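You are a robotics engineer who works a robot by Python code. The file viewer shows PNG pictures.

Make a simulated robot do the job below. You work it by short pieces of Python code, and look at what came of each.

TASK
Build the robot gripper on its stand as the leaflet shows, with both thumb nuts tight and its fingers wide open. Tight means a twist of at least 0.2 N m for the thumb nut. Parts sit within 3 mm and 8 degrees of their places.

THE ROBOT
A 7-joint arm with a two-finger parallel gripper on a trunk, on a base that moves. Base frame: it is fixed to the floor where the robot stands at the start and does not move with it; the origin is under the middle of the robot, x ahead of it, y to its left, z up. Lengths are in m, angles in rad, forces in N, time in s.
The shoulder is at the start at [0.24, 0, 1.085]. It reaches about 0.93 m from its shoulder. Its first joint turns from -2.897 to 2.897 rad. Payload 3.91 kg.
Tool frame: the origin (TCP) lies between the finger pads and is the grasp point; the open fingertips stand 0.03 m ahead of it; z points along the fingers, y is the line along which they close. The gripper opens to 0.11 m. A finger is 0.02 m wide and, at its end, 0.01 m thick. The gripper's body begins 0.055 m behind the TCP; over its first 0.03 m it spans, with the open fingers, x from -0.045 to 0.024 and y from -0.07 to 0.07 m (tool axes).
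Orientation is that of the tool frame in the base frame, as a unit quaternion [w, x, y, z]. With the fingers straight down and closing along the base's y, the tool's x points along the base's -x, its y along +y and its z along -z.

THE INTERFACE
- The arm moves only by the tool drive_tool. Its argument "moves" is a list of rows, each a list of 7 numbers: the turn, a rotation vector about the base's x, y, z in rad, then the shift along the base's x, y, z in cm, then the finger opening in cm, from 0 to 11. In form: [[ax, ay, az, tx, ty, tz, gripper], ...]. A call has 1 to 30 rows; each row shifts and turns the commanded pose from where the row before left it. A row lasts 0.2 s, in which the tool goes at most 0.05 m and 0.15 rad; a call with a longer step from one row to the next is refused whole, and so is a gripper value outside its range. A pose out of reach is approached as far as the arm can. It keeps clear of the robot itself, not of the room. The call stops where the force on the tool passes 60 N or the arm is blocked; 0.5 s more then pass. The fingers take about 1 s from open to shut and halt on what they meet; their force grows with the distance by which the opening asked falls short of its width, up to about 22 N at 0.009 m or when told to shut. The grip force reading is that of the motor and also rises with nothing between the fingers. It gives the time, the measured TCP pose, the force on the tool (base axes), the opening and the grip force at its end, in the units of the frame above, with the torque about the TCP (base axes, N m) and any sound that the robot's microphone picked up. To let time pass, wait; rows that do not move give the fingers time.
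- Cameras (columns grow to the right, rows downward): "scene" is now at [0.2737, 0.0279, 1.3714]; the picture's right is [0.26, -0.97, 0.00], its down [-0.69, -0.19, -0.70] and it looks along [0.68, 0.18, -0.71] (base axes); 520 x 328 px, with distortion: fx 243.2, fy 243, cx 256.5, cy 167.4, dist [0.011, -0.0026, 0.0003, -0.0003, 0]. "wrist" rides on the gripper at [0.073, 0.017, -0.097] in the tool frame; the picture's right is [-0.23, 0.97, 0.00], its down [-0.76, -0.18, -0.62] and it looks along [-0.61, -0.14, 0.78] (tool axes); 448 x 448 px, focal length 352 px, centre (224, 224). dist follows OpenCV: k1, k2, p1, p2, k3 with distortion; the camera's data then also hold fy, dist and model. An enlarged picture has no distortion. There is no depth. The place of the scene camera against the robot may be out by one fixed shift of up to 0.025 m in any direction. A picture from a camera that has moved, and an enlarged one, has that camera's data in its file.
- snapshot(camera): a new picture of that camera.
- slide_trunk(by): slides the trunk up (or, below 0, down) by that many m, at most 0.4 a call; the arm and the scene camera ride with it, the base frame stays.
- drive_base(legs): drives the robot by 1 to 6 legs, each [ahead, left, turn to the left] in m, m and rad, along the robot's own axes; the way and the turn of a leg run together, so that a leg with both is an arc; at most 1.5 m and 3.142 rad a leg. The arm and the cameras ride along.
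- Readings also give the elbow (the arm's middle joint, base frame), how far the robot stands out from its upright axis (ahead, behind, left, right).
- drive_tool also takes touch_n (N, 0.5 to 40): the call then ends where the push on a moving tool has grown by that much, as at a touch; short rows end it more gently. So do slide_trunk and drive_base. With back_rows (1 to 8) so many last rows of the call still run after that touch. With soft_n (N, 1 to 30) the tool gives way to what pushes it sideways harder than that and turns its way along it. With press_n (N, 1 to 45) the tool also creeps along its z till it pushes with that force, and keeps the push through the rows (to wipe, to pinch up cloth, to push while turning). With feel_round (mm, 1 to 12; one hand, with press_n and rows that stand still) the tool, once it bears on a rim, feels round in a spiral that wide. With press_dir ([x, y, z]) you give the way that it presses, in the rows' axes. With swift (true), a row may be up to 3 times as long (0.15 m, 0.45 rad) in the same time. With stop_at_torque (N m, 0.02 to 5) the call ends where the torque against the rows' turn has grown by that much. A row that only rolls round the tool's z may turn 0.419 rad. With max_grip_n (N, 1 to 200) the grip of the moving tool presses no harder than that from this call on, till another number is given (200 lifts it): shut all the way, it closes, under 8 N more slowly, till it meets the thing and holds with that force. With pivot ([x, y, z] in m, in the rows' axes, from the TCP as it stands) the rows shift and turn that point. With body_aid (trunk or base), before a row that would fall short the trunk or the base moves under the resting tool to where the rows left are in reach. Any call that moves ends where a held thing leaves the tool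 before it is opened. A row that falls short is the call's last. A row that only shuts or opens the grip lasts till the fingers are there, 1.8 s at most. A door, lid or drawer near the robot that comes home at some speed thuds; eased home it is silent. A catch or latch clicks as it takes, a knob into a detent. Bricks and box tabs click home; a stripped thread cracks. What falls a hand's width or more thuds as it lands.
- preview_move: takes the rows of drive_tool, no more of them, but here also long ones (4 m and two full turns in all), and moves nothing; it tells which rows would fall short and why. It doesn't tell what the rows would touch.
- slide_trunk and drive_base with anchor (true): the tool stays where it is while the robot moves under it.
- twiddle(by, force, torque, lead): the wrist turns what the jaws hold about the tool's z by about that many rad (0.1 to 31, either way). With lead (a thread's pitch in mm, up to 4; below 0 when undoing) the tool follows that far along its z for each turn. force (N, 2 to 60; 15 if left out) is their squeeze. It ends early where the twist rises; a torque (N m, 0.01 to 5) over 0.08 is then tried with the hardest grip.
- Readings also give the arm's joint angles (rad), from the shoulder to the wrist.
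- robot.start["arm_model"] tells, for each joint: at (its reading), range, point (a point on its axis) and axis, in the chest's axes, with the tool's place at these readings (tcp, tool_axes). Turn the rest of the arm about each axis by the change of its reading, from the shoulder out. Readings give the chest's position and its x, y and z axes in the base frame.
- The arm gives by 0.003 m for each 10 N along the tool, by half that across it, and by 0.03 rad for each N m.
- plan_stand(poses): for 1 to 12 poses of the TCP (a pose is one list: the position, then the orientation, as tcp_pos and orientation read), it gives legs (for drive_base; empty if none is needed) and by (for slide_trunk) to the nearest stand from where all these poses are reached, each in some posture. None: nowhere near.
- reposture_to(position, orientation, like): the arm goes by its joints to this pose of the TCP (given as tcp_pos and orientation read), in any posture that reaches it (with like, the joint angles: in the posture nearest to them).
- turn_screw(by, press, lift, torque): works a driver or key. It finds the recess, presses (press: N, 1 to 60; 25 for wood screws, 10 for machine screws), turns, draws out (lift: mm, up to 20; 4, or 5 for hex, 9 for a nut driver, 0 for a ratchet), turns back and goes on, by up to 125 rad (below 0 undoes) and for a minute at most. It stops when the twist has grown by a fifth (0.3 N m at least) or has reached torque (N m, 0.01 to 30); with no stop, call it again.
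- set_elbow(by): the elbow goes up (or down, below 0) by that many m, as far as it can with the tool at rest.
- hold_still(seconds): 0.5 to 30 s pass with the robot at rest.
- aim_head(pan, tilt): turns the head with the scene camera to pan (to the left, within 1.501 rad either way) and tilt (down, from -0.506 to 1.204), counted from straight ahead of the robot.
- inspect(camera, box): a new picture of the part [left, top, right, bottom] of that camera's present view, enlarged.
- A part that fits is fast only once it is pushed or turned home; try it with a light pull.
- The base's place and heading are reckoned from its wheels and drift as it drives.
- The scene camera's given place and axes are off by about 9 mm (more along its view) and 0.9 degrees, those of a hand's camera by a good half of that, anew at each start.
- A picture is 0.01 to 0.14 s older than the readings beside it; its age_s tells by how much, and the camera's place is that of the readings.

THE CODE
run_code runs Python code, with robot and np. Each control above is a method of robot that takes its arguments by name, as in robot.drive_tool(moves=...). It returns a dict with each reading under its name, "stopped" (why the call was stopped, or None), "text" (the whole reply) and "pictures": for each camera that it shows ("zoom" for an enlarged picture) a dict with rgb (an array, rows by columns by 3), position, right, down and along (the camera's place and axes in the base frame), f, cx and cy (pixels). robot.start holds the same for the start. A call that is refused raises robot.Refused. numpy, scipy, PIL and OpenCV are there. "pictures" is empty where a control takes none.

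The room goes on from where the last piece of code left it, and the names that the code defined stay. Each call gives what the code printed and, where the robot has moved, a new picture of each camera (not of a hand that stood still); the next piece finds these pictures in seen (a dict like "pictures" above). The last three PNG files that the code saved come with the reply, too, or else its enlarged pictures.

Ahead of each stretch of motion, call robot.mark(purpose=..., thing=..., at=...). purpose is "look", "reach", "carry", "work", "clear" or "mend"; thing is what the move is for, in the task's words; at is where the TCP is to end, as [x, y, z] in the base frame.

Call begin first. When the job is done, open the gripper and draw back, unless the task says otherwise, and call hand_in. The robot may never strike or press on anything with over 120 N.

Request:
begin()

```text
The code runs in /workdir/runs/start0.
clock: 0.0
tcp_pos: [0.2259, 0.3392, 1.206]
orientation: [0.001, 0.0, 1.0, 0.0]
wrist_force: [0.3, 0.6, 0.2]
moment: [0.0, 0.0, -0.02]
grip_width: 0.1099
grip_force: 0.1
joint angles: [-0.456, 2.04, -0.934, 1.92, -0.867, 1.92, -0.48]
elbow: [0.5067, 0.1623, 1.2672]
trunk travel left (down, up): [-0.6, 0.082]
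robot x, y, heading: [0.0015, -0.0009, 0.0]
stands out: [0.575, 0.34, 0.409, 0.34]
chest position: [0.1403, -0.0013, 1.0857]
chest axes: [[1.0, 0.0, 0.0], [0.0, 1.0, 0.0], [0.0, 0.0, 1.0]]
head pan, tilt: [0.262, 0.794]
at 0 s; pictures: scene, wrist
```

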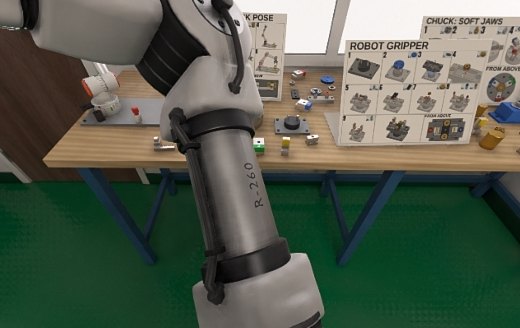

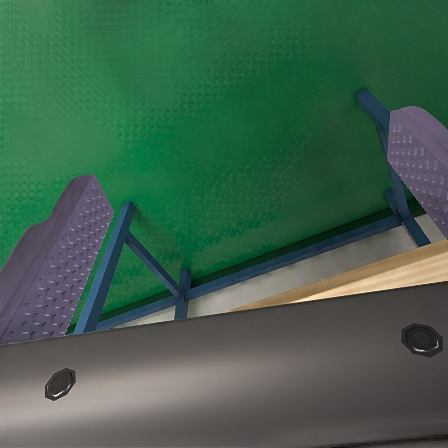

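```python
import numpy as np, cv2
from PIL import Image
print(robot.start.keys())
print(robot.start['arm_model'])
def save(p,name):
    Image.fromarray(p['rgb']).save(name)
r=robot.inspect(camera='scene',box=[335,35,490,150]); z=r['pictures']['zoom']; print({k:v for k,v in z.items() if k!='rgb'}, z['rgb'].shape); save(z,'a.png')
r=robot.inspect(camera='scene',box=[240,60,360,160]); z=r['pictures']['zoom']; save(z,'b.png')
print(r['text'])
```

```text
dict_keys(['stopped', 'text', 'clock', 'tcp_pos', 'orientation', 'wrist_force', 'moment', 'grip_width', 'grip_force', 'joint angles', 'elbow', 'trunk travel left (down, up)', 'robot x, y, heading', 'stands out', 'chest position', 'chest axes', 'head pan, tilt', 'pictures', 'arm_model'])
{'at': [-0.45605, 2.04099, -0.93445, 1.91986, -0.86813, 1.92073, -0.47909], 'range': [[-2.86234, 2.86234], [-1.15192, 2.16421], [-2.56563, 2.56563], [0.03491, 2.56563], [-2.86234, 2.86234], [-2.00713, 2.00713], [-3.00197, 3.00197]], 'point': [[0.1, 0.0, 0.1], [0.1, 0.0, 0.0], [0.1864, 0.0424, 0.0489], [0.3671, 0.1626, 0.1818], [0.2904, 0.2328, 0.2427], [0.0863, 0.3388, 0.3266], [0.0863, 0.3388, 0.2566]], 'axis': [[0.0, 0.0, -1.0], [0.4403, -0.8978, 0.0], [0.8004, 0.3926, 0.453], [-0.0655, -0.6939, 0.717], [-0.8337, 0.4329, 0.3428], [-0.4607, -0.8875, 0.0003], [-0.0002, -0.0002, -1.0]], 'slides': [False, False, False, False, False, False, False], 'tcp': [0.0863, 0.3387, 0.1216], 'tool_axes': [[-1.0, -0.0003, 0.0002], [-0.0003, 1.0, -0.0002], [-0.0002, -0.0002, -1.0]]}
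{'position': array([0.2737, 0.0279, 1.3714]), 'right': array([ 0.2595, -0.9657,  0.    ]), 'down': array([-0.6888, -0.1851, -0.7009]), 'along': array([ 0.6769,  0.1819, -0.7132]), 'f': 694.1, 'cx': -182.7, 'cy': 376.9, 'age_s': 0.024} (327, 520, 3)
3.28 times; it has an f, cx and cy of its own
at 0 s; pictures: a.png, b.png
```

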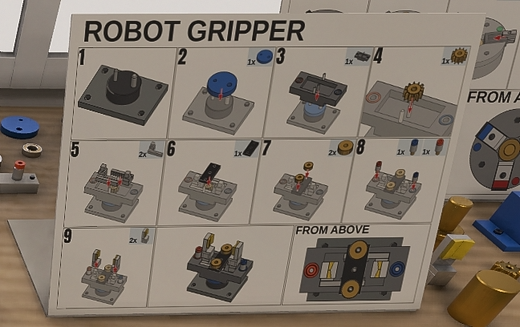

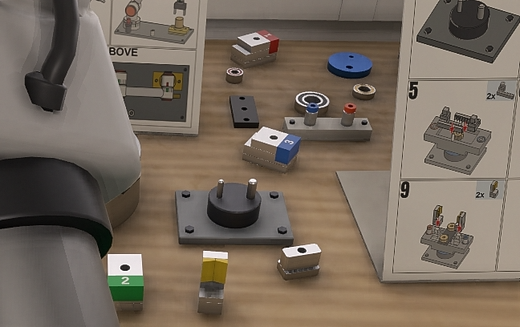

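```python
def zoom(box,name,cam='scene',up=2):
    r=robot.inspect(camera=cam,box=box); z=r['pictures']['zoom']
    im=Image.fromarray(z['rgb']); 
    if up!=1: im=im.resize((im.width*up,im.height*up),Image.LANCZOS)
    im.save(name); return z
zoom([345,50,420,97],'a.png');zoom([410,50,485,97],'b.png');zoom([340,80,415,127],'c.png')
```

```text
at 0 s; pictures: a.png, b.png, c.png
```

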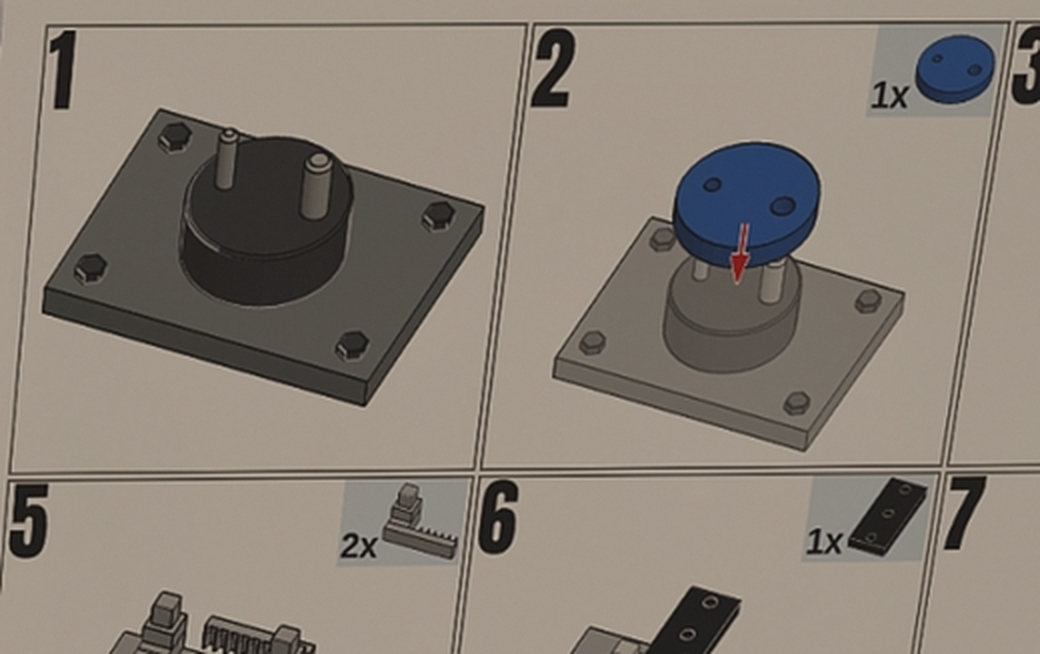

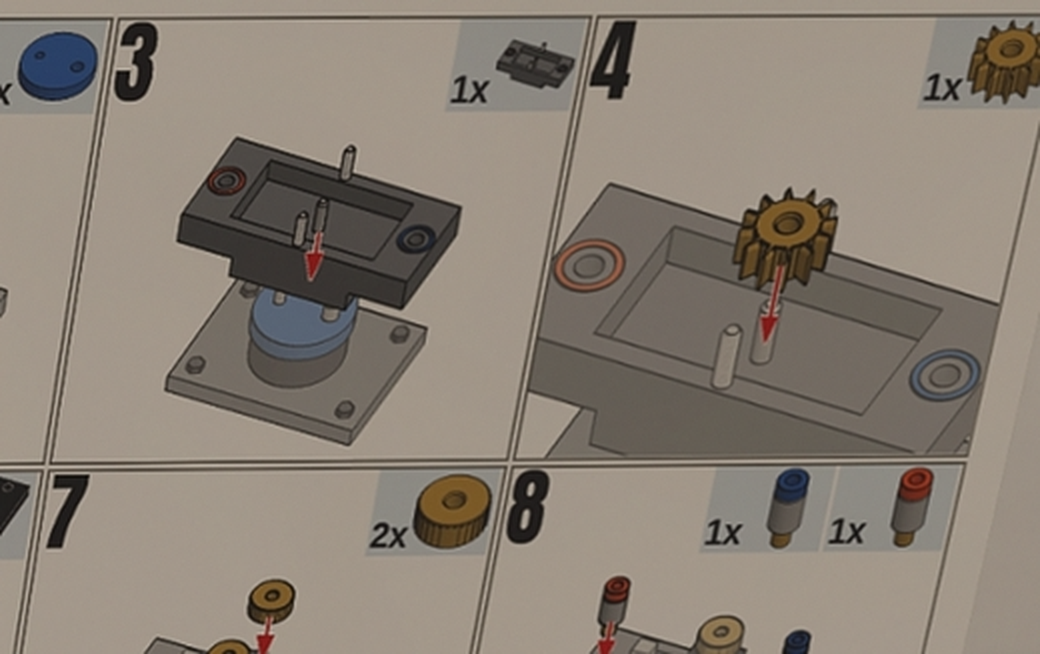

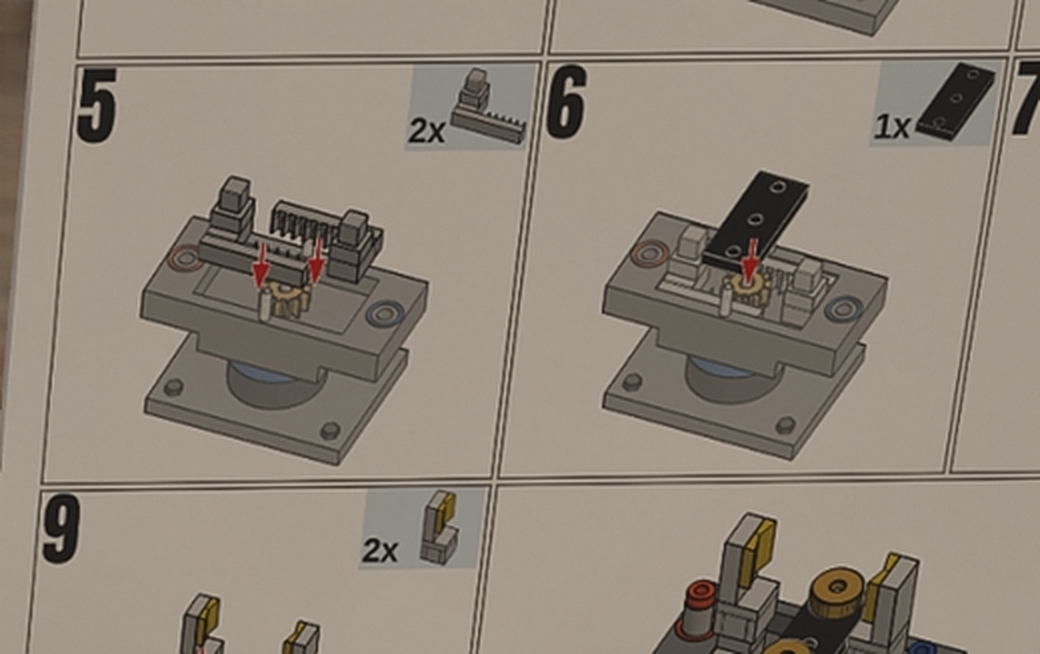

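```python
zoom([405,80,480,127],'a.png');zoom([338,105,413,152],'b.png');zoom([405,105,480,152],'c.png')
```

```text
at 0 s; pictures: a.png, b.png, c.png
```

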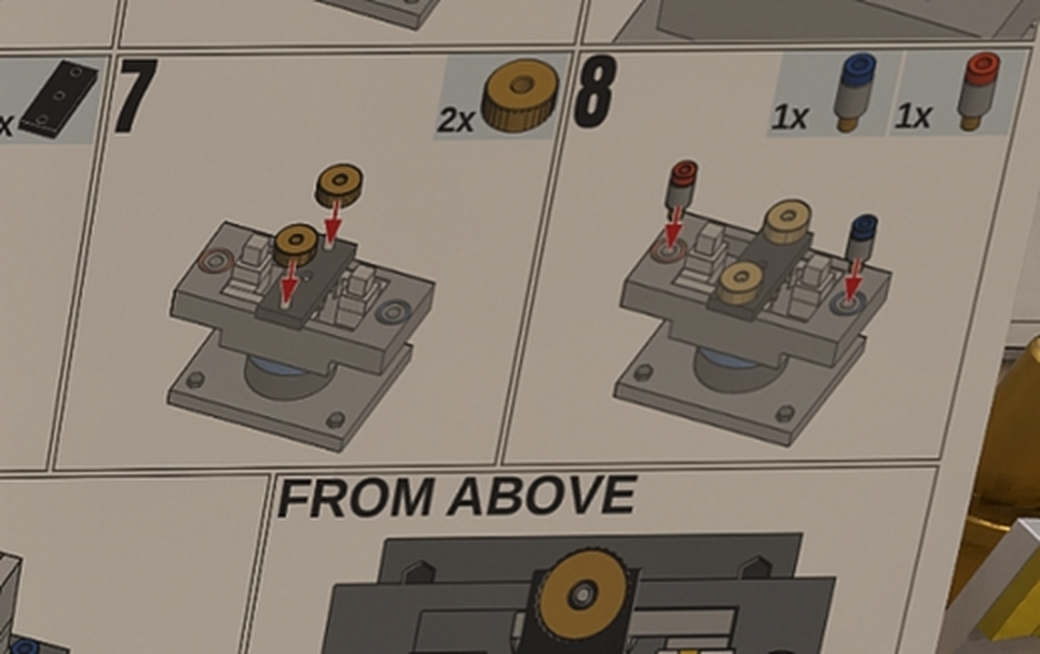

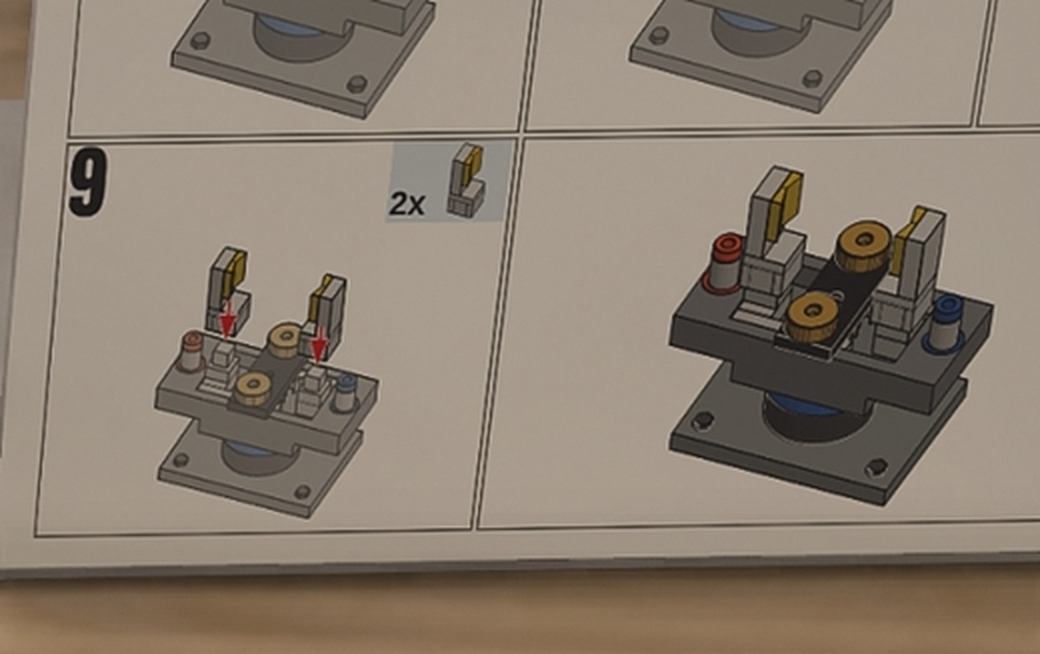

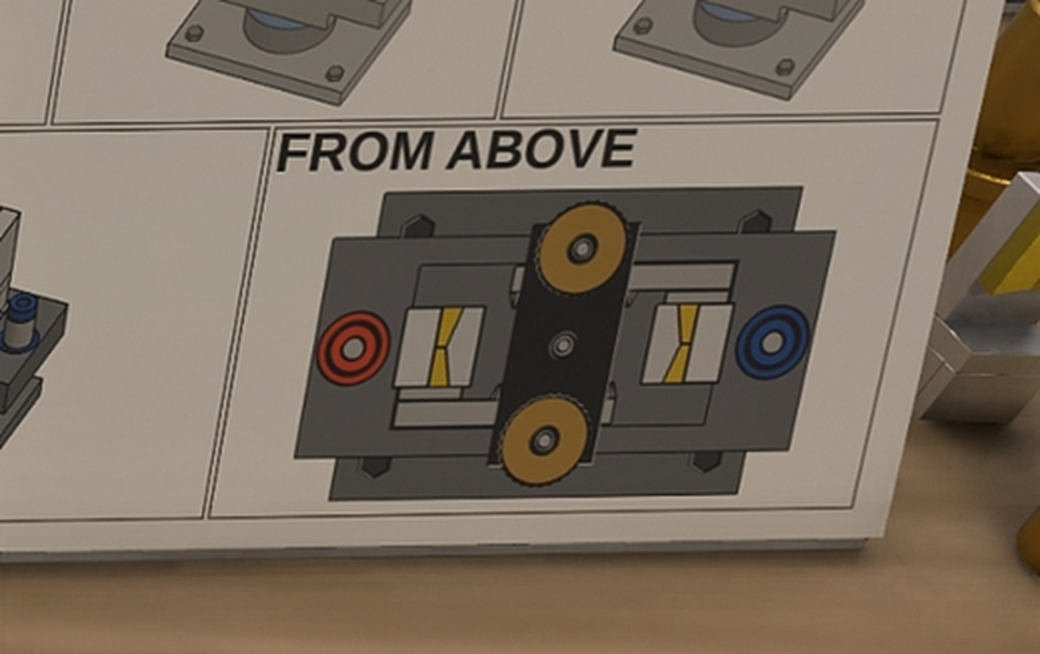

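```python
zoom([270,62,350,112],'a.png');zoom([250,108,330,160],'b.png');zoom([440,85,520,160],'c.png')
```

```text
at 0 s; pictures: a.png, b.png, c.png
```

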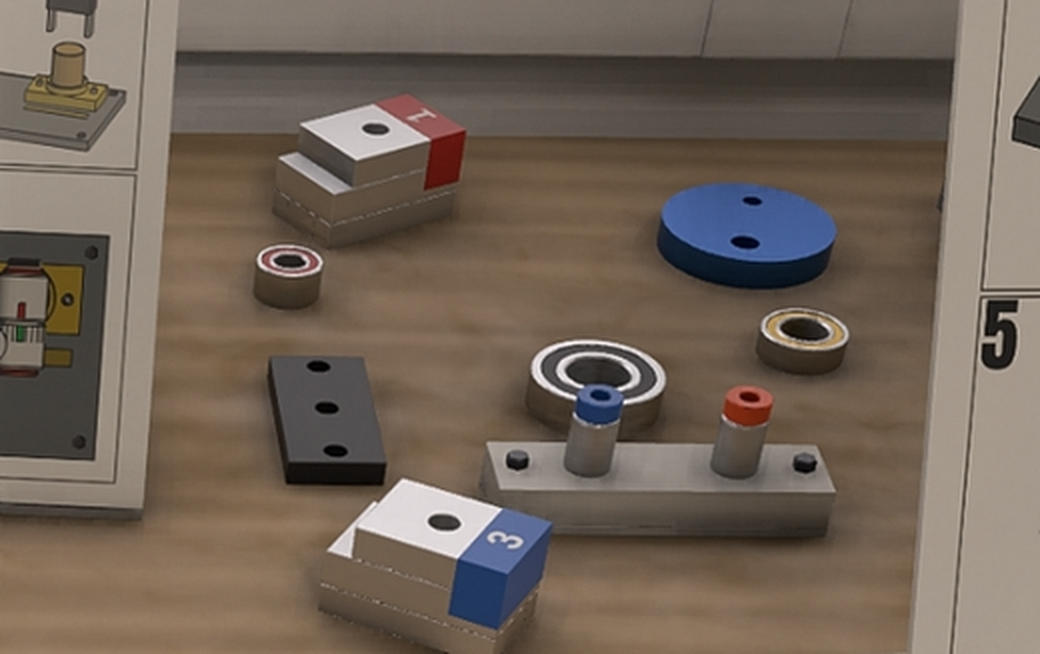

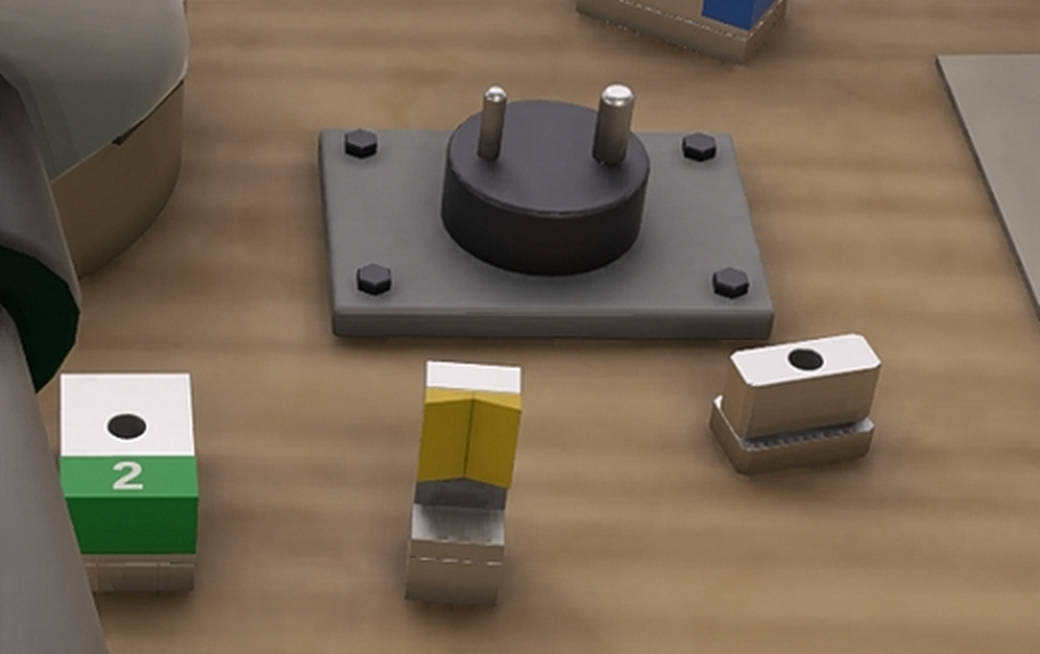

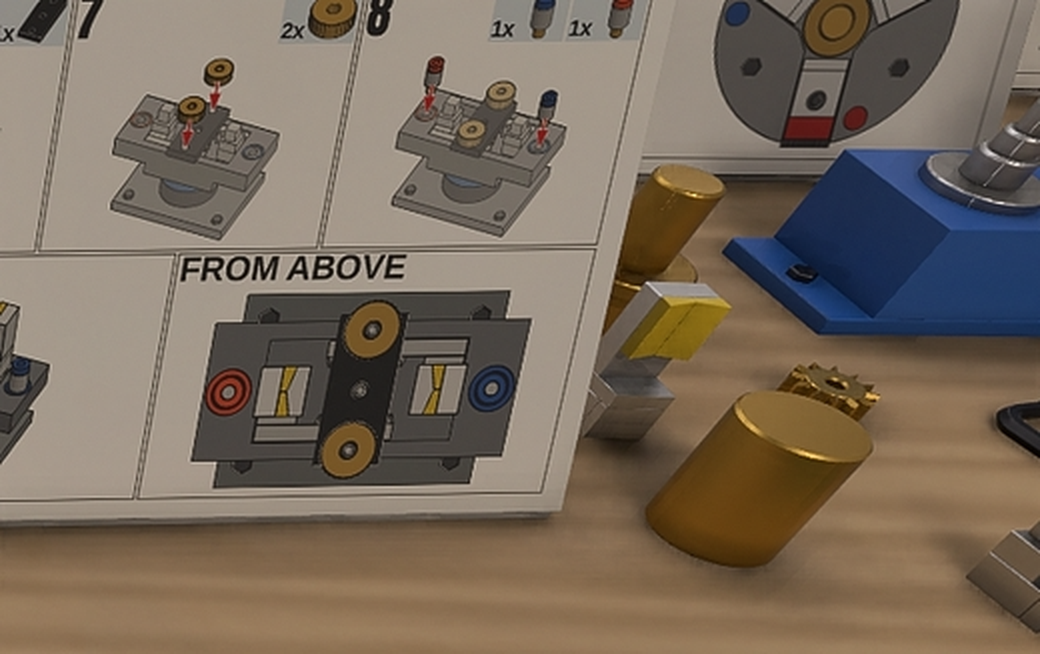

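```python
zoom([60,60,200,165],'a.png');zoom([220,5,320,110],'b.png');zoom([410,5,520,110],'c.png')
```

```text
at 0 s; pictures: a.png, b.png, c.png
```

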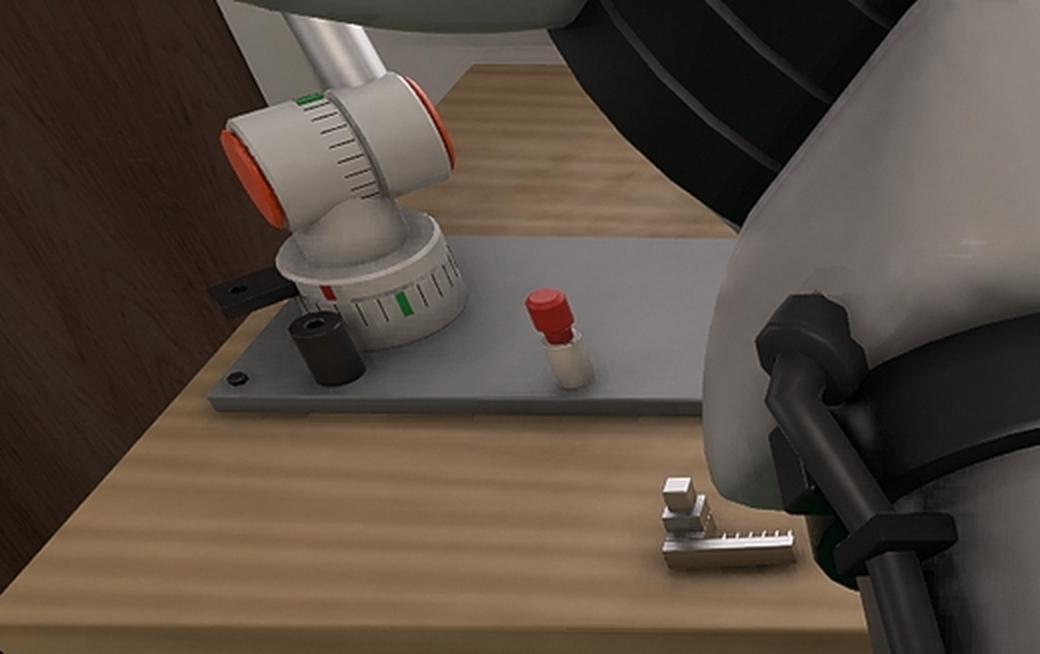

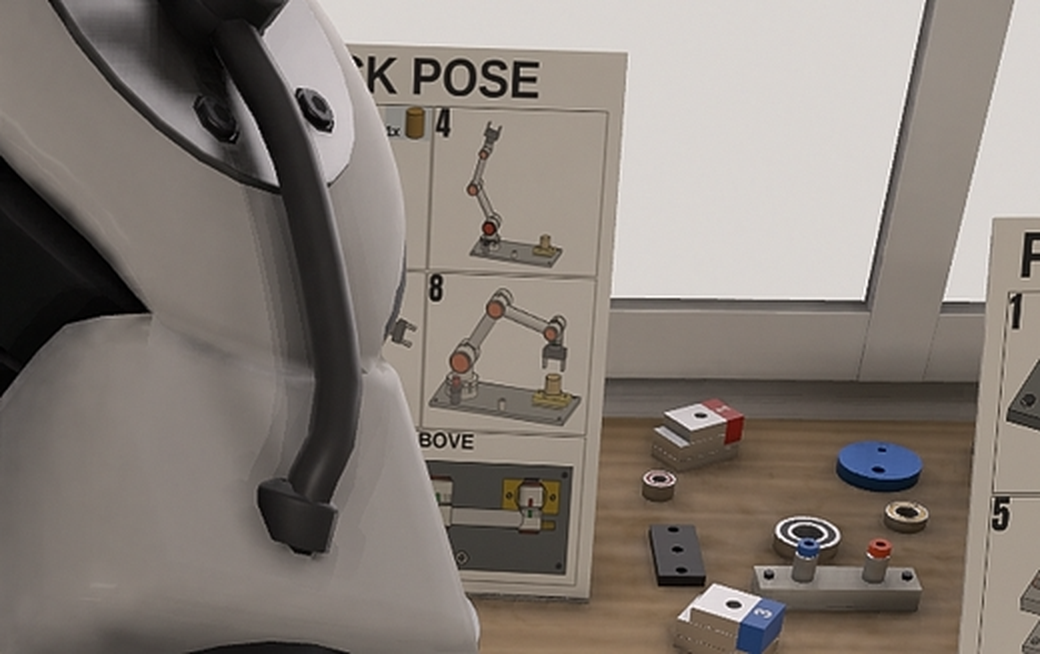

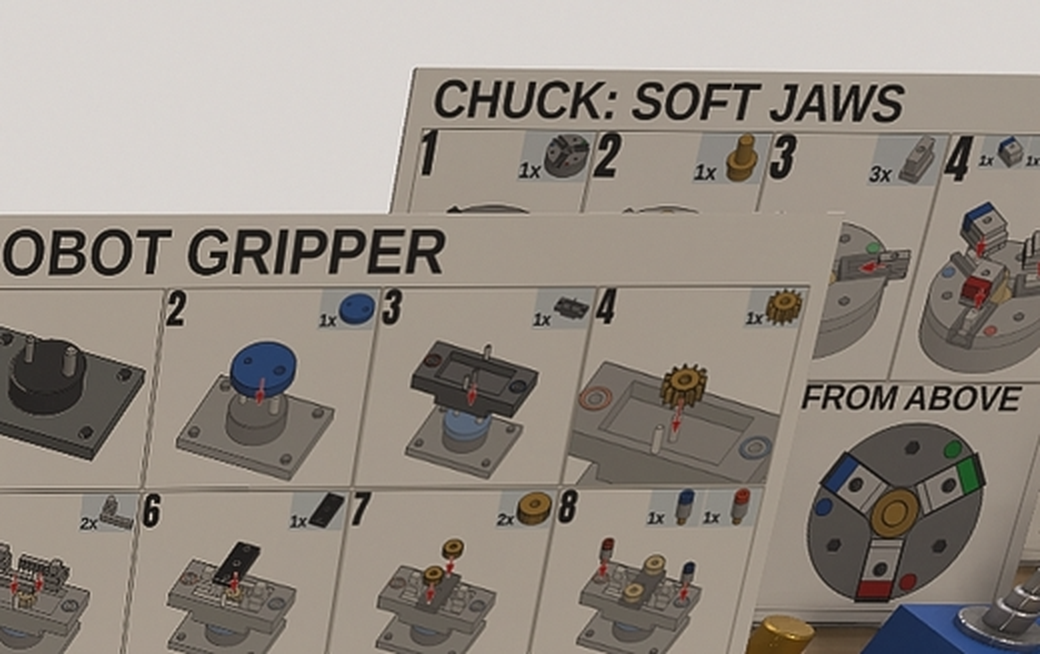

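```python
import pickle
S0=robot.start['pictures']['scene']
# keep 6x zoom tiles of the first view for triangulation
def tiles(cam='scene',region=(0,0,520,328),w=86,h=54):
    out=[]
    x0,y0,x1,y1=region
    for y in np.arange(y0,y1,h-4):
        for x in np.arange(x0,x1,w-4):
            xx=min(x,520-w); yy=min(y,328-h)
            out.append(robot.inspect(camera=cam,box=[int(xx),int(yy),int(xx+w),int(yy+h)])['pictures']['zoom'])
    return out
import time
t=time.time(); V={}; V['h0']=tiles(region=(40,50,520,180)); print(len(V['h0']),time.time()-t)
robot.mark(purpose='look',thing='parts of the robot gripper on the bench',at=[0.2259,0.3392,1.206])
r=robot.aim_head(pan=-0.55,tilt=0.70); print(r['text'])
```

```text
18 11.891348361968994
clock: 1.5
tcp_pos: [0.2259, 0.3392, 1.206]
orientation: [0.001, 0.0, 1.0, 0.0]
wrist_force: [-0.2, 0.9, 0.6]
moment: [0.01, 0.02, 0.02]
grip_width: 0.1099
grip_force: 0.1
joint angles: [-0.456, 2.04, -0.934, 1.92, -0.867, 1.92, -0.48]
elbow: [0.5067, 0.1623, 1.2672]
trunk travel left (down, up): [-0.6, 0.082]
robot x, y, heading: [0.0015, -0.0009, 0.0]
stands out: [0.575, 0.34, 0.409, 0.34]
chest position: [0.1403, -0.0013, 1.0857]
chest axes: [[1.0, 0.0, 0.0], [0.0, 1.0, 0.0], [0.0, 0.0, 1.0]]
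head pan, tilt: [-0.55, 0.7]
at 2 s; pictures: scene, wrist, 031_zoom.png, 032_zoom.png, 033_zoom.png
```

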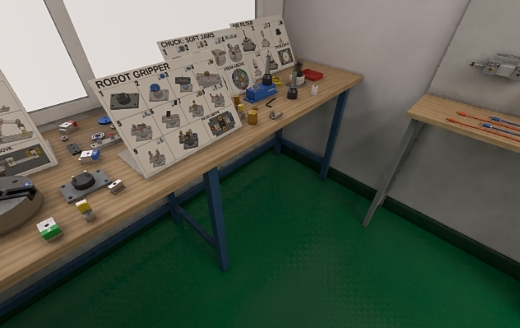

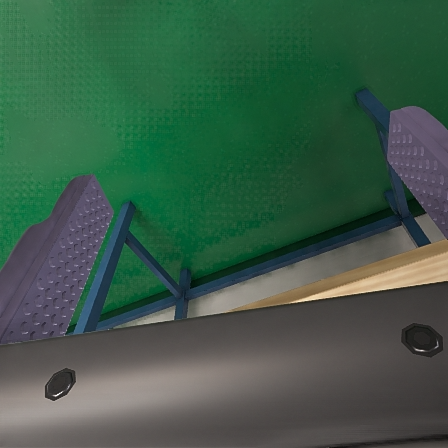

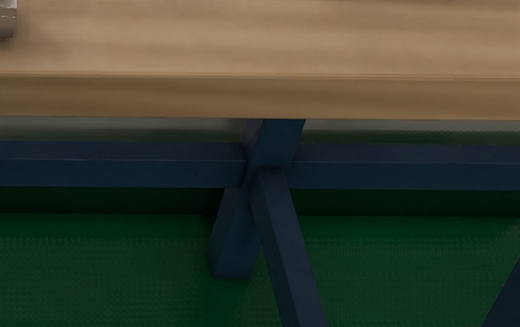

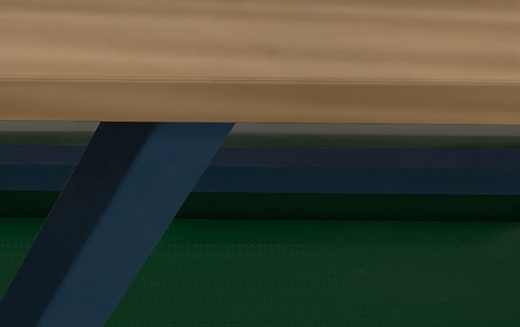

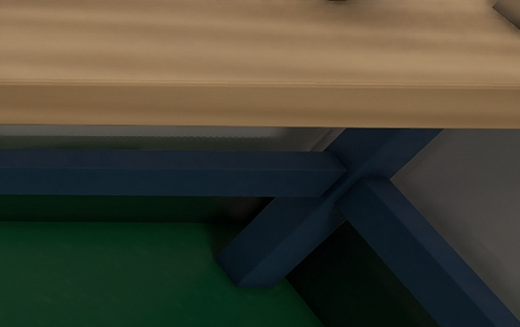

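```python
S1=seen['scene']; print({k:v for k,v in S1.items() if k!='rgb'})
Z1a=zoom([225,75,311,129],'a.png');Z1b=zoom([265,55,351,109],'b.png');Z1c=zoom([0,150,140,250],'c.png')
```

```text
{'position': array([ 0.2671, -0.0594,  1.3818]), 'right': array([-0.5221, -0.8529,  0.    ]), 'down': array([-0.5497,  0.3365, -0.7646]), 'along': array([ 0.6521, -0.3992, -0.6446]), 'f': 243.2, 'cx': 256.5, 'cy': 167.4, 'fy': 243.0, 'dist': array([ 0.011 , -0.0026,  0.0003, -0.0003,  0.    ]), 'model': 'radial', 'age_s': 0.03}
at 2 s; pictures: a.png, b.png, c.png
```

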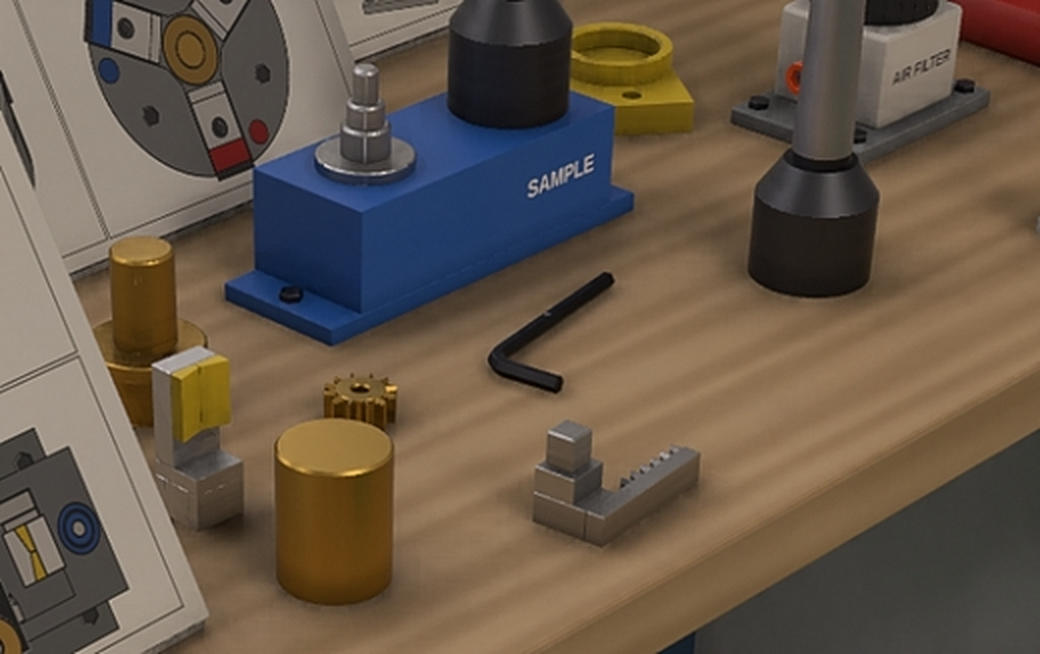

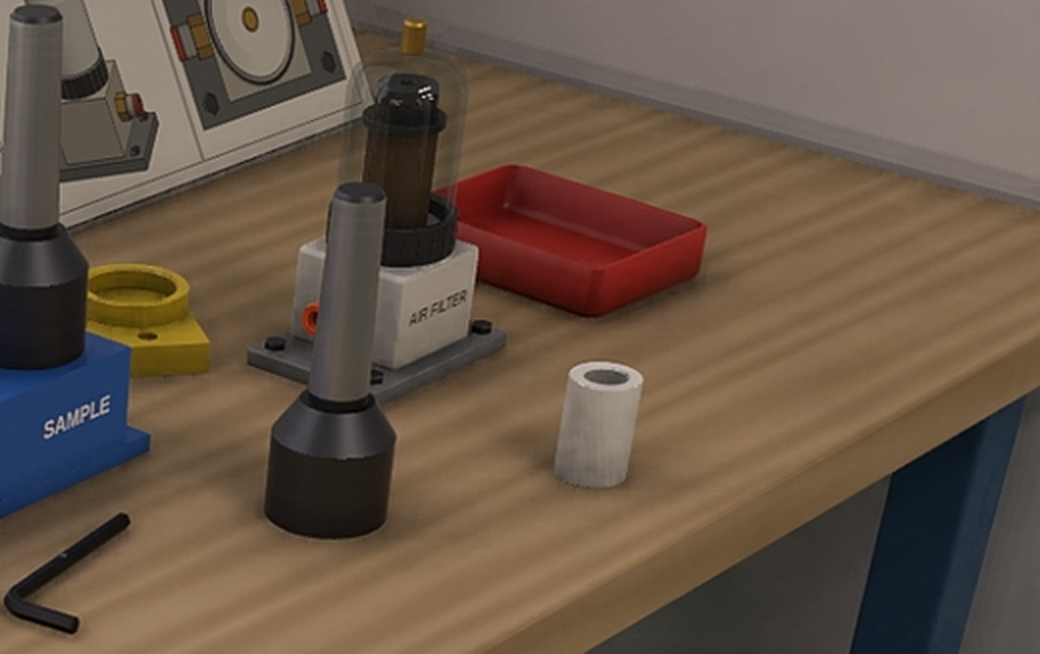

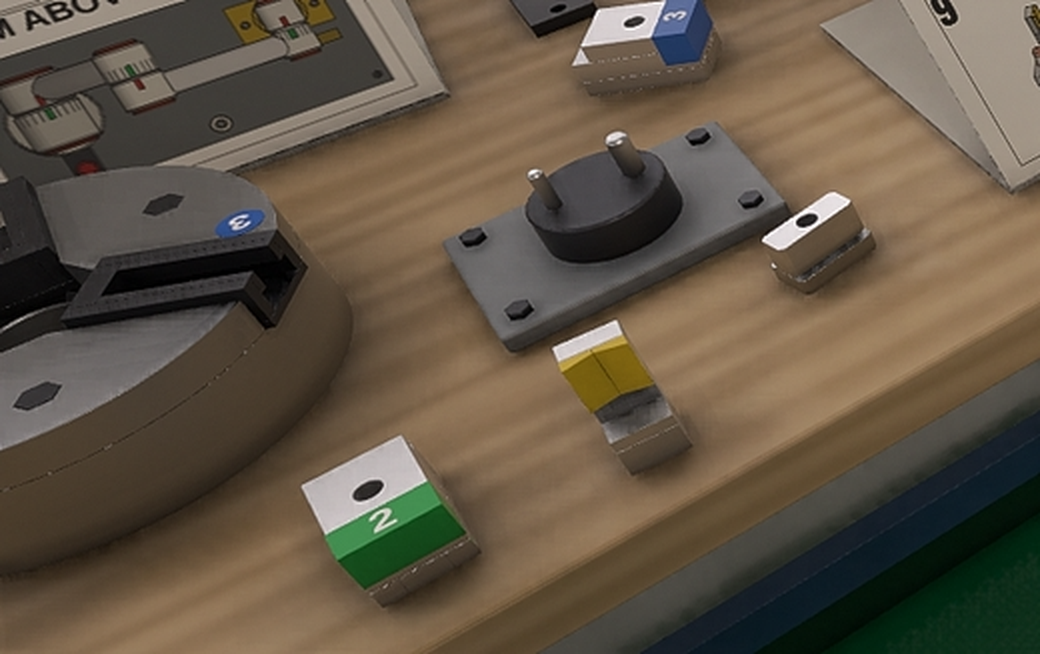

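```python
def ray(p,u,v):
    x=(u-p['cx'])/p['f']; y=(v-p['cy'])/p.get('fy',p['f'])
    if 'dist' in p and p['dist'] is not None:
        pt=cv2.undistortPoints(np.array([[[x,y]]],float),np.eye(3),np.array(p['dist'],float))[0,0]; x,y=pt
    d=np.array(p['along'])+x*np.array(p['right'])+y*np.array(p['down'])
    return np.array(p['position'],float), d/np.linalg.norm(d)
def onz(p,u,v,z):
    o,d=ray(p,u,v); return o+d*(z-o[2])/d[2]
def tri(*rays):
    A=np.zeros((3,3));b=np.zeros(3)
    for o,d in rays:
        M=np.eye(3)-np.outer(d,d);A+=M;b+=M@o
    X=np.linalg.solve(A,b)
    return X,[float(np.linalg.norm(np.cross(X-o,d))) for o,d in rays]
def proj(p,X):
    X=np.atleast_2d(X)-np.array(p['position']); z=X@np.array(p['along'])
    x=X@np.array(p['right'])/z; y=X@np.array(p['down'])/z
    return np.stack([p['cx']+p['f']*x,p['cy']+p.get('fy',p['f'])*y],1)
def up(u,v,k=2): return (u+0.5)/k-0.5,(v+0.5)/k-0.5
np.set_printoptions(precision=4,suppress=True)
# first view: box [250,108,330,160]
import os; print(os.listdir('.'))
for i,z in enumerate(V['h0']): print(i,z['f'],z['cx'],z['cy'])
```

```text
['now.json', '.link', '.new', 'a.png', '.mark', 'c.png', '.shown', 'printed.txt', 'pics', 'b.png']
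0 1478.1 1306.9 710.6
1 1475.8 813.2 711.0
2 1473.1 317.3 710.6
3 1474.5 -178.6 711.0
4 1475.8 -673.0 710.4
5 1478.1 -1070.4 710.0
6 1478.1 1307.7 408.5
7 1473.6 812.6 408.3
8 1470.3 317.1 407.7
9 1473.6 -178.8 408.3
10 1475.8 -673.8 408.4
11 1480.3 -1072.9 408.7
12 1478.1 1307.9 105.6
13 1475.8 813.4 105.4
14 1470.3 317.1 105.3
15 1473.6 -178.8 105.3
16 1475.8 -673.8 105.4
17 1480.3 -1073.2 105.7
at 2 s; pictures: none, as the robot has not moved
```

```python
def s0(u,v): return (290+(u-520)/12.58-0.5,134+(v-327)/12.58-0.5)
for a,b in [((617,95),(616,138)),((495,93),(535,175)),((360,143),(472,237)),((699,147),(698,136)),((374,279),(518,309)),((731,283),(750,200)),((126,426),(368,490)),((805,359),(806,220))]:
    print(tri(ray(S0,*s0(*a)),ray(Z1c,*up(*b))))
print(onz(S0,153,264,0),onz(S0,342,264,0),onz(S1,226,271,0))
F=onz(S0,153,264,0)
for z in [0.7,0.75,0.8,0.85,0.9]: print(z,onz(S0,90,170,z),onz(S0,45,160,z),onz(S0,500,166,z))
```

```text
(array([0.9217, 0.0727, 0.9543]), [0.002012206869568723, 0.0020122068695690295])
(array([0.9126, 0.1013, 0.9552]), [0.0015388588926541673, 0.001538858892654101])
(array([0.9314, 0.1366, 0.9228]), [0.0019364363113659362, 0.0019364363113662075])
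(array([0.9569, 0.0525, 0.92  ]), [0.002235220056600048, 0.0022352200565997913])
(array([0.8749, 0.1214, 0.9233]), [0.0019336151672054462, 0.0019336151672054978])
(array([0.8969, 0.0375, 0.9225]), [0.0019184397533149981, 0.0019184397533152766])
(array([0.7863, 0.1605, 0.9386]), [0.0014489802485302993, 0.0014489802485306165])
(array([0.8565, 0.0173, 0.9339]), [0.001914255149940182, 0.0019142551499400982])
[0.681  0.7448 0.    ] [ 0.9586 -0.2905  0.    ] [ 0.9562 -0.2723  0.    ]
0.7 [0.733  0.8084 0.7   ] [0.7336 1.0188 0.7   ] [ 1.1629 -0.7077  0.7   ]
0.75 [0.6988 0.7503 0.75  ] [0.6993 0.945  0.75  ] [ 1.0966 -0.6529  0.75  ]
0.8 [0.6646 0.6922 0.8   ] [0.6651 0.8712 0.8   ] [ 1.0304 -0.5981  0.8   ]
0.85 [0.6304 0.6341 0.85  ] [0.6308 0.7974 0.85  ] [ 0.9642 -0.5433  0.85  ]
0.9 [0.5962 0.5759 0.9   ] [0.5966 0.7236 0.9   ] [ 0.898  -0.4886  0.9   ]
at 2 s; pictures: none, as the robot has not moved
```

```python
yaw=0.262
N=np.array([np.cos(yaw),np.sin(yaw),0]);L=np.array([-np.sin(yaw),np.cos(yaw),0])
def nl(X): return np.array([X@N,X@L,X[2]])
for zt in [0.82,0.85,0.88]:
  print('zt',zt)
  for n,p,uv,h in [('stand',S0,(292,124),0.012),('flange',S0,(327,80),0.005),('strap',S0,(295,94),0.005),('blue',S0,(315,94),0.04),('finger1',S0,(285,153),0),('rack1',S0,(162,148),0),('edgeL',S0,(45,160),0),('edgeR',S0,(500,166),0),('back',S0,(310,68),0),('leafBL',S0,(338,147),0),('leafBR',S0,(470,146),0),('leaf2BR',S0,(281,101),0),
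     ('gear',Z1a,up(360,405),0.005),('rack2',Z1a,up(620,510),0.005),('finger2',Z1a,up(200,510),0.0)]:
    print('  ',n,nl(onz(p,*uv,zt+h)))
print(tri(ray(S0,346,39),ray(S1,87,80)), tri(ray(S0,486,39),ray(S1,168,61)))
```

```text
zt 0.82
   stand [ 1.0314 -0.1774  0.832 ]
   flange [ 1.4048 -0.386   0.825 ]
   strap [ 1.2695 -0.2157  0.825 ]
   blue [ 1.2055 -0.2884  0.86  ]
   finger1 [ 0.8817 -0.1398  0.82  ]
   rack1 [0.9071 0.2817 0.82  ]
   edgeL [0.8472 0.6443 0.82  ]
   edgeR [ 0.8204 -0.8166  0.82  ]
   back [ 1.553  -0.3269  0.82  ]
   leafBL [ 0.9128 -0.3257  0.82  ]
   leafBR [ 0.918  -0.7818  0.82  ]
   leaf2BR [ 1.2182 -0.1499  0.82  ]
   gear [ 1.0178 -0.9303  0.825 ]
   rack2 [ 0.8829 -0.9358  0.825 ]
   finger2 [ 1.0082 -0.8295  0.82  ]
zt 0.85
   stand [ 0.9891 -0.17    0.862 ]
   flange [ 1.3426 -0.3672  0.855 ]
   strap [ 1.2147 -0.2063  0.855 ]
   blue [ 1.1507 -0.274   0.89  ]
   finger1 [ 0.8485 -0.1346  0.85  ]
   rack1 [0.8725 0.264  0.85  ]
   edgeL [0.8158 0.6068 0.85  ]
   edgeR [ 0.7906 -0.7745  0.85  ]
   back [ 1.4833 -0.3115  0.85  ]
   leafBL [ 0.8779 -0.3104  0.85  ]
   leafBR [ 0.8828 -0.7417  0.85  ]
   leaf2BR [ 1.1667 -0.1441  0.85  ]
   gear [ 0.976 -0.887  0.855]
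   rack2 [ 0.8484 -0.8922  0.855 ]
   finger2 [ 0.9673 -0.792   0.85  ]
zt 0.88
   stand [ 0.9469 -0.1626  0.892 ]
   flange [ 1.2803 -0.3484  0.885 ]
   strap [ 1.16   -0.1968  0.885 ]
   blue [ 1.0959 -0.2597  0.92  ]
   finger1 [ 0.8154 -0.1294  0.88  ]
   rack1 [0.8379 0.2463 0.88  ]
   edgeL [0.7845 0.5694 0.88  ]
   edgeR [ 0.7607 -0.7325  0.88  ]
   back [ 1.4136 -0.2961  0.88  ]
   leafBL [ 0.843  -0.2951  0.88  ]
   leafBR [ 0.8476 -0.7016  0.88  ]
   leaf2BR [ 1.1152 -0.1383  0.88  ]
   gear [ 0.9343 -0.8437  0.885 ]
   rack2 [ 0.8139 -0.8486  0.885 ]
   finger2 [ 0.9264 -0.7545  0.88  ]
(array([ 0.9714, -0.018 ,  1.1629]), [0.002876783800501347, 0.0028767838005013474]) (array([ 0.6052, -0.1336,  1.2833]), [0.0012914186615632262, 0.0012914186615630456])
at 2 s; pictures: none, as the robot has not moved
```

```python
from scipy.spatial.transform import Rotation as Rot
def W(n,l,z): return n*N+l*L+np.array([0,0,z])
def Rdown(psi):
    # fingers down; psi=0: closing along base y, camera on the robot's side
    return Rot.from_rotvec([0,0,psi])*Rot.from_quat([0,1,0,0])
def q_of(R): x,y,z,w=R.as_quat(); return [w,x,y,z]
def R_of(q): return Rot.from_quat([q[1],q[2],q[3],q[0]])
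print(Rdown(0).as_matrix())
def pose(P,psi): return [*map(float,P),*q_of(Rdown(psi))]
for ps in ([pose(W(1.34,-0.367,0.88),yaw),pose(W(0.99,-0.17,0.92),yaw)],[pose(W(1.40,-0.386,0.85),yaw),pose(W(1.03,-0.177,0.89),yaw)],[pose(W(1.50,-0.386,0.85),yaw)],[pose(W(1.60,-0.1,0.85),yaw)]):
    r=robot.plan_stand(poses=ps); print(r['text'])
```

```text
[[-1.  0.  0.]
 [ 0.  1.  0.]
 [ 0.  0. -1.]]
legs: [[0.6, -0.15, 0.0]]
by: 0.0
legs: [[0.6, -0.075, 0.0]]
by: -0.1
legs: [[0.675, 0.0, 0.0], [0.0, 0.0, 0.262]]
by: 0.0
legs: None
by: None
at 2 s; pictures: scene, wrist
```

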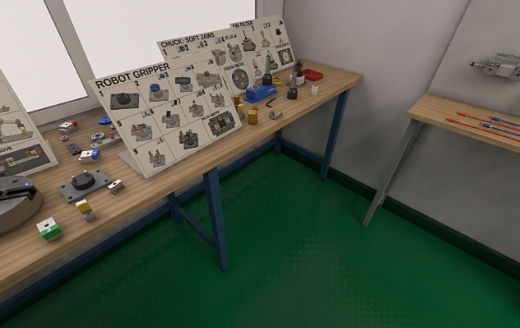

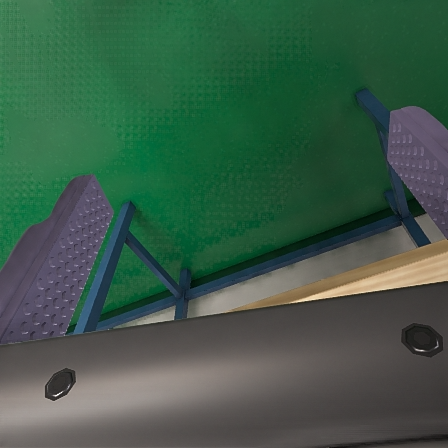

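```python
ST={'r':r}
def upd(r):
    if 'tcp_pos' in r: ST['r']=r
    return r
def short(r):
    print('t',r['clock'],'stop:',r['stopped'],'| tcp',np.round(r['tcp_pos'],4),'nl',nl(np.array(r['tcp_pos'])),'q',r['orientation'],'F',r['wrist_force'],'M',r['moment'],'grip',r['grip_width'],r['grip_force'])
    print('   joints',r['joint angles'],'elbow',nl(np.array(r['elbow'])),'base',r['robot x, y, heading'],'trunk',r['trunk travel left (down, up)'])
    known=('clock','tcp_pos','orientation','wrist_force','moment','grip_width','grip_force','joint angles','elbow','trunk travel','robot x','stands out','chest','head pan')
    for ln in r['text'].split('\n'):
        if not ln.startswith(known): print('   >>',ln)
ST['r']=robot.start
def leg_to(x,y,h):
    bx,by,bh=ST['r']['robot x, y, heading']
    d=np.array([x-bx,y-by]); th=h-bh
    a=-(bh+th/2); c,s=np.cos(a),np.sin(a)
    k=1 if abs(th)<1e-6 else (th/2)/np.sin(th/2)
    return [float(k*(c*d[0]-s*d[1])),float(k*(s*d[0]+c*d[1])),float(th)]
P=W(0.30,-0.17,0)
robot.mark(purpose='reach',thing='blue flange',at=[float(v) for v in W(1.34,-0.367,0.88)])
r=upd(robot.aim_head(pan=-0.15,tilt=0.72))
r=upd(robot.drive_base(legs=[leg_to(P[0],P[1],0.255)])); short(r); print(P)
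```

```text
t 5.3 stop: None | tcp [0.4702 0.3009 1.2072] nl [0.5321 0.1688 1.2072] q [0.001, -0.129, 0.992, 0.0] F [-0.5, -0.8, 0.3] M [0.02, 0.01, 0.01] grip 0.1099 0.0
   joints [-0.456, 2.04, -0.934, 1.92, -0.867, 1.92, -0.478] elbow [ 0.8091 -0.0111  1.2641] base [0.3381, -0.084, 0.255] trunk [-0.6, 0.082]
[ 0.3338 -0.0865  0.    ]
at 5 s; pictures: scene, wrist
```

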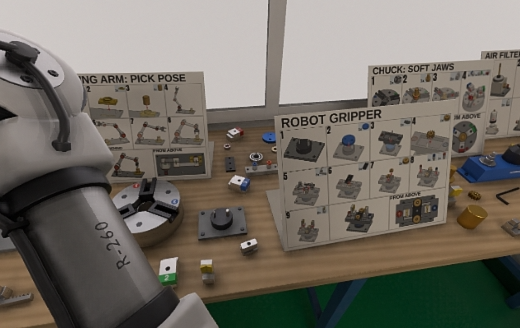

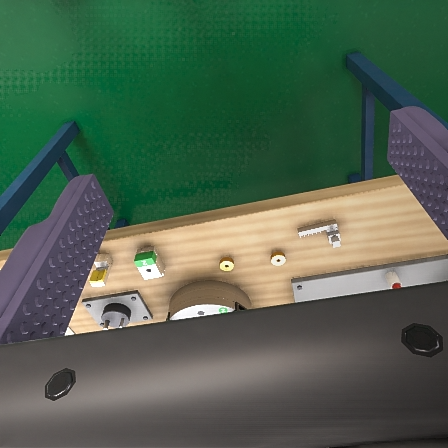

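```python
S2=seen['scene'];W2=seen['wrist']
Z2a=zoom([180,195,266,249],'a.png');Z2b=zoom([205,120,291,174],'b.png');Z2c=zoom([70,245,170,345],'c.png','wrist')
```

```text
at 5 s; pictures: a.png, b.png, c.png
```

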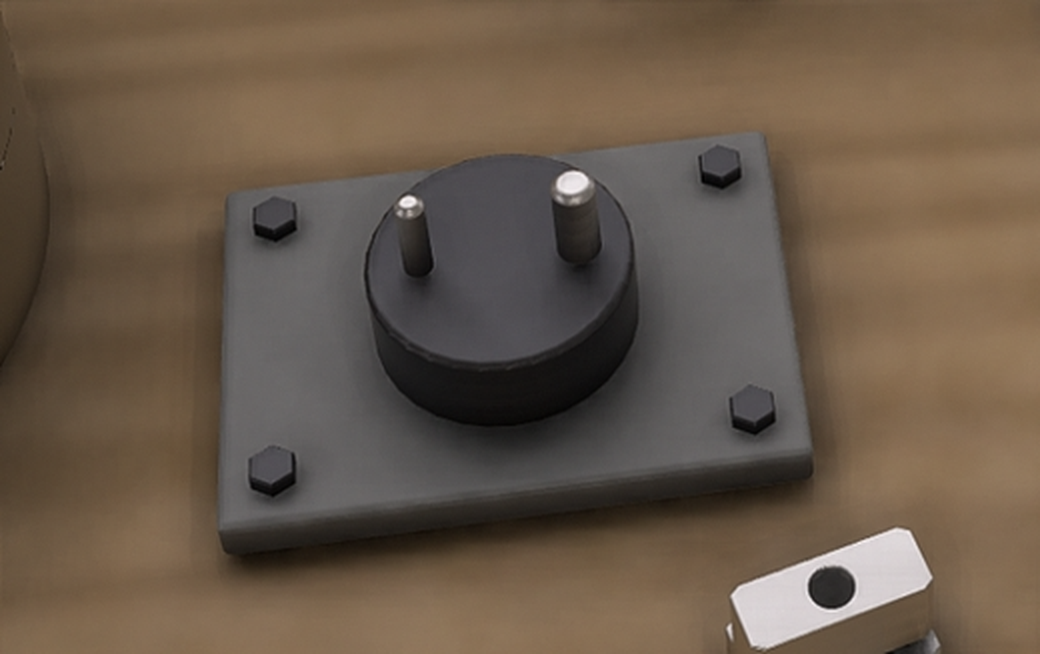

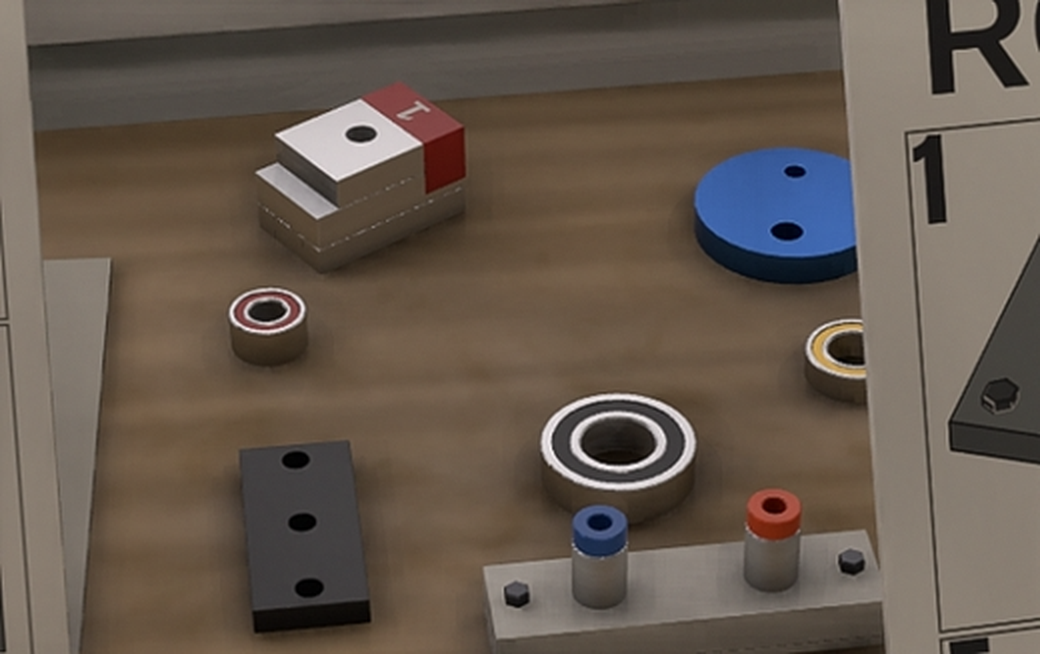

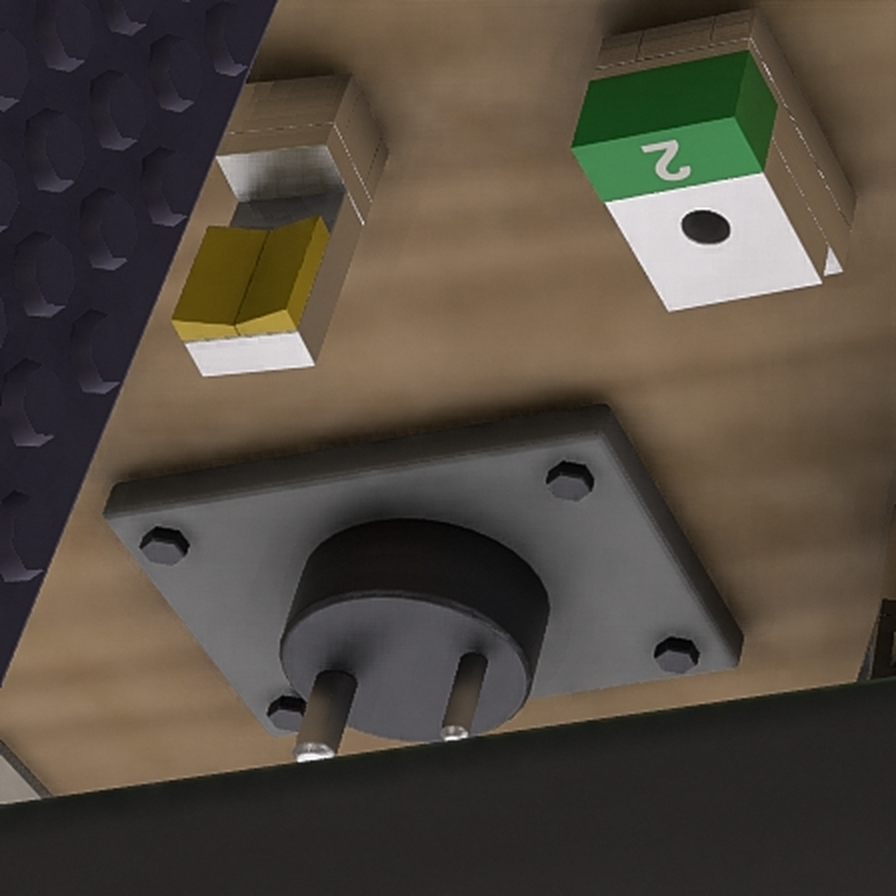

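```python
Z2d=zoom([205,200,355,350],'a.png','wrist');Z2e=zoom([380,185,466,239],'b.png');Z2f=zoom([60,140,230,250],'c.png')
```

```text
at 5 s; pictures: a.png, b.png, c.png
```

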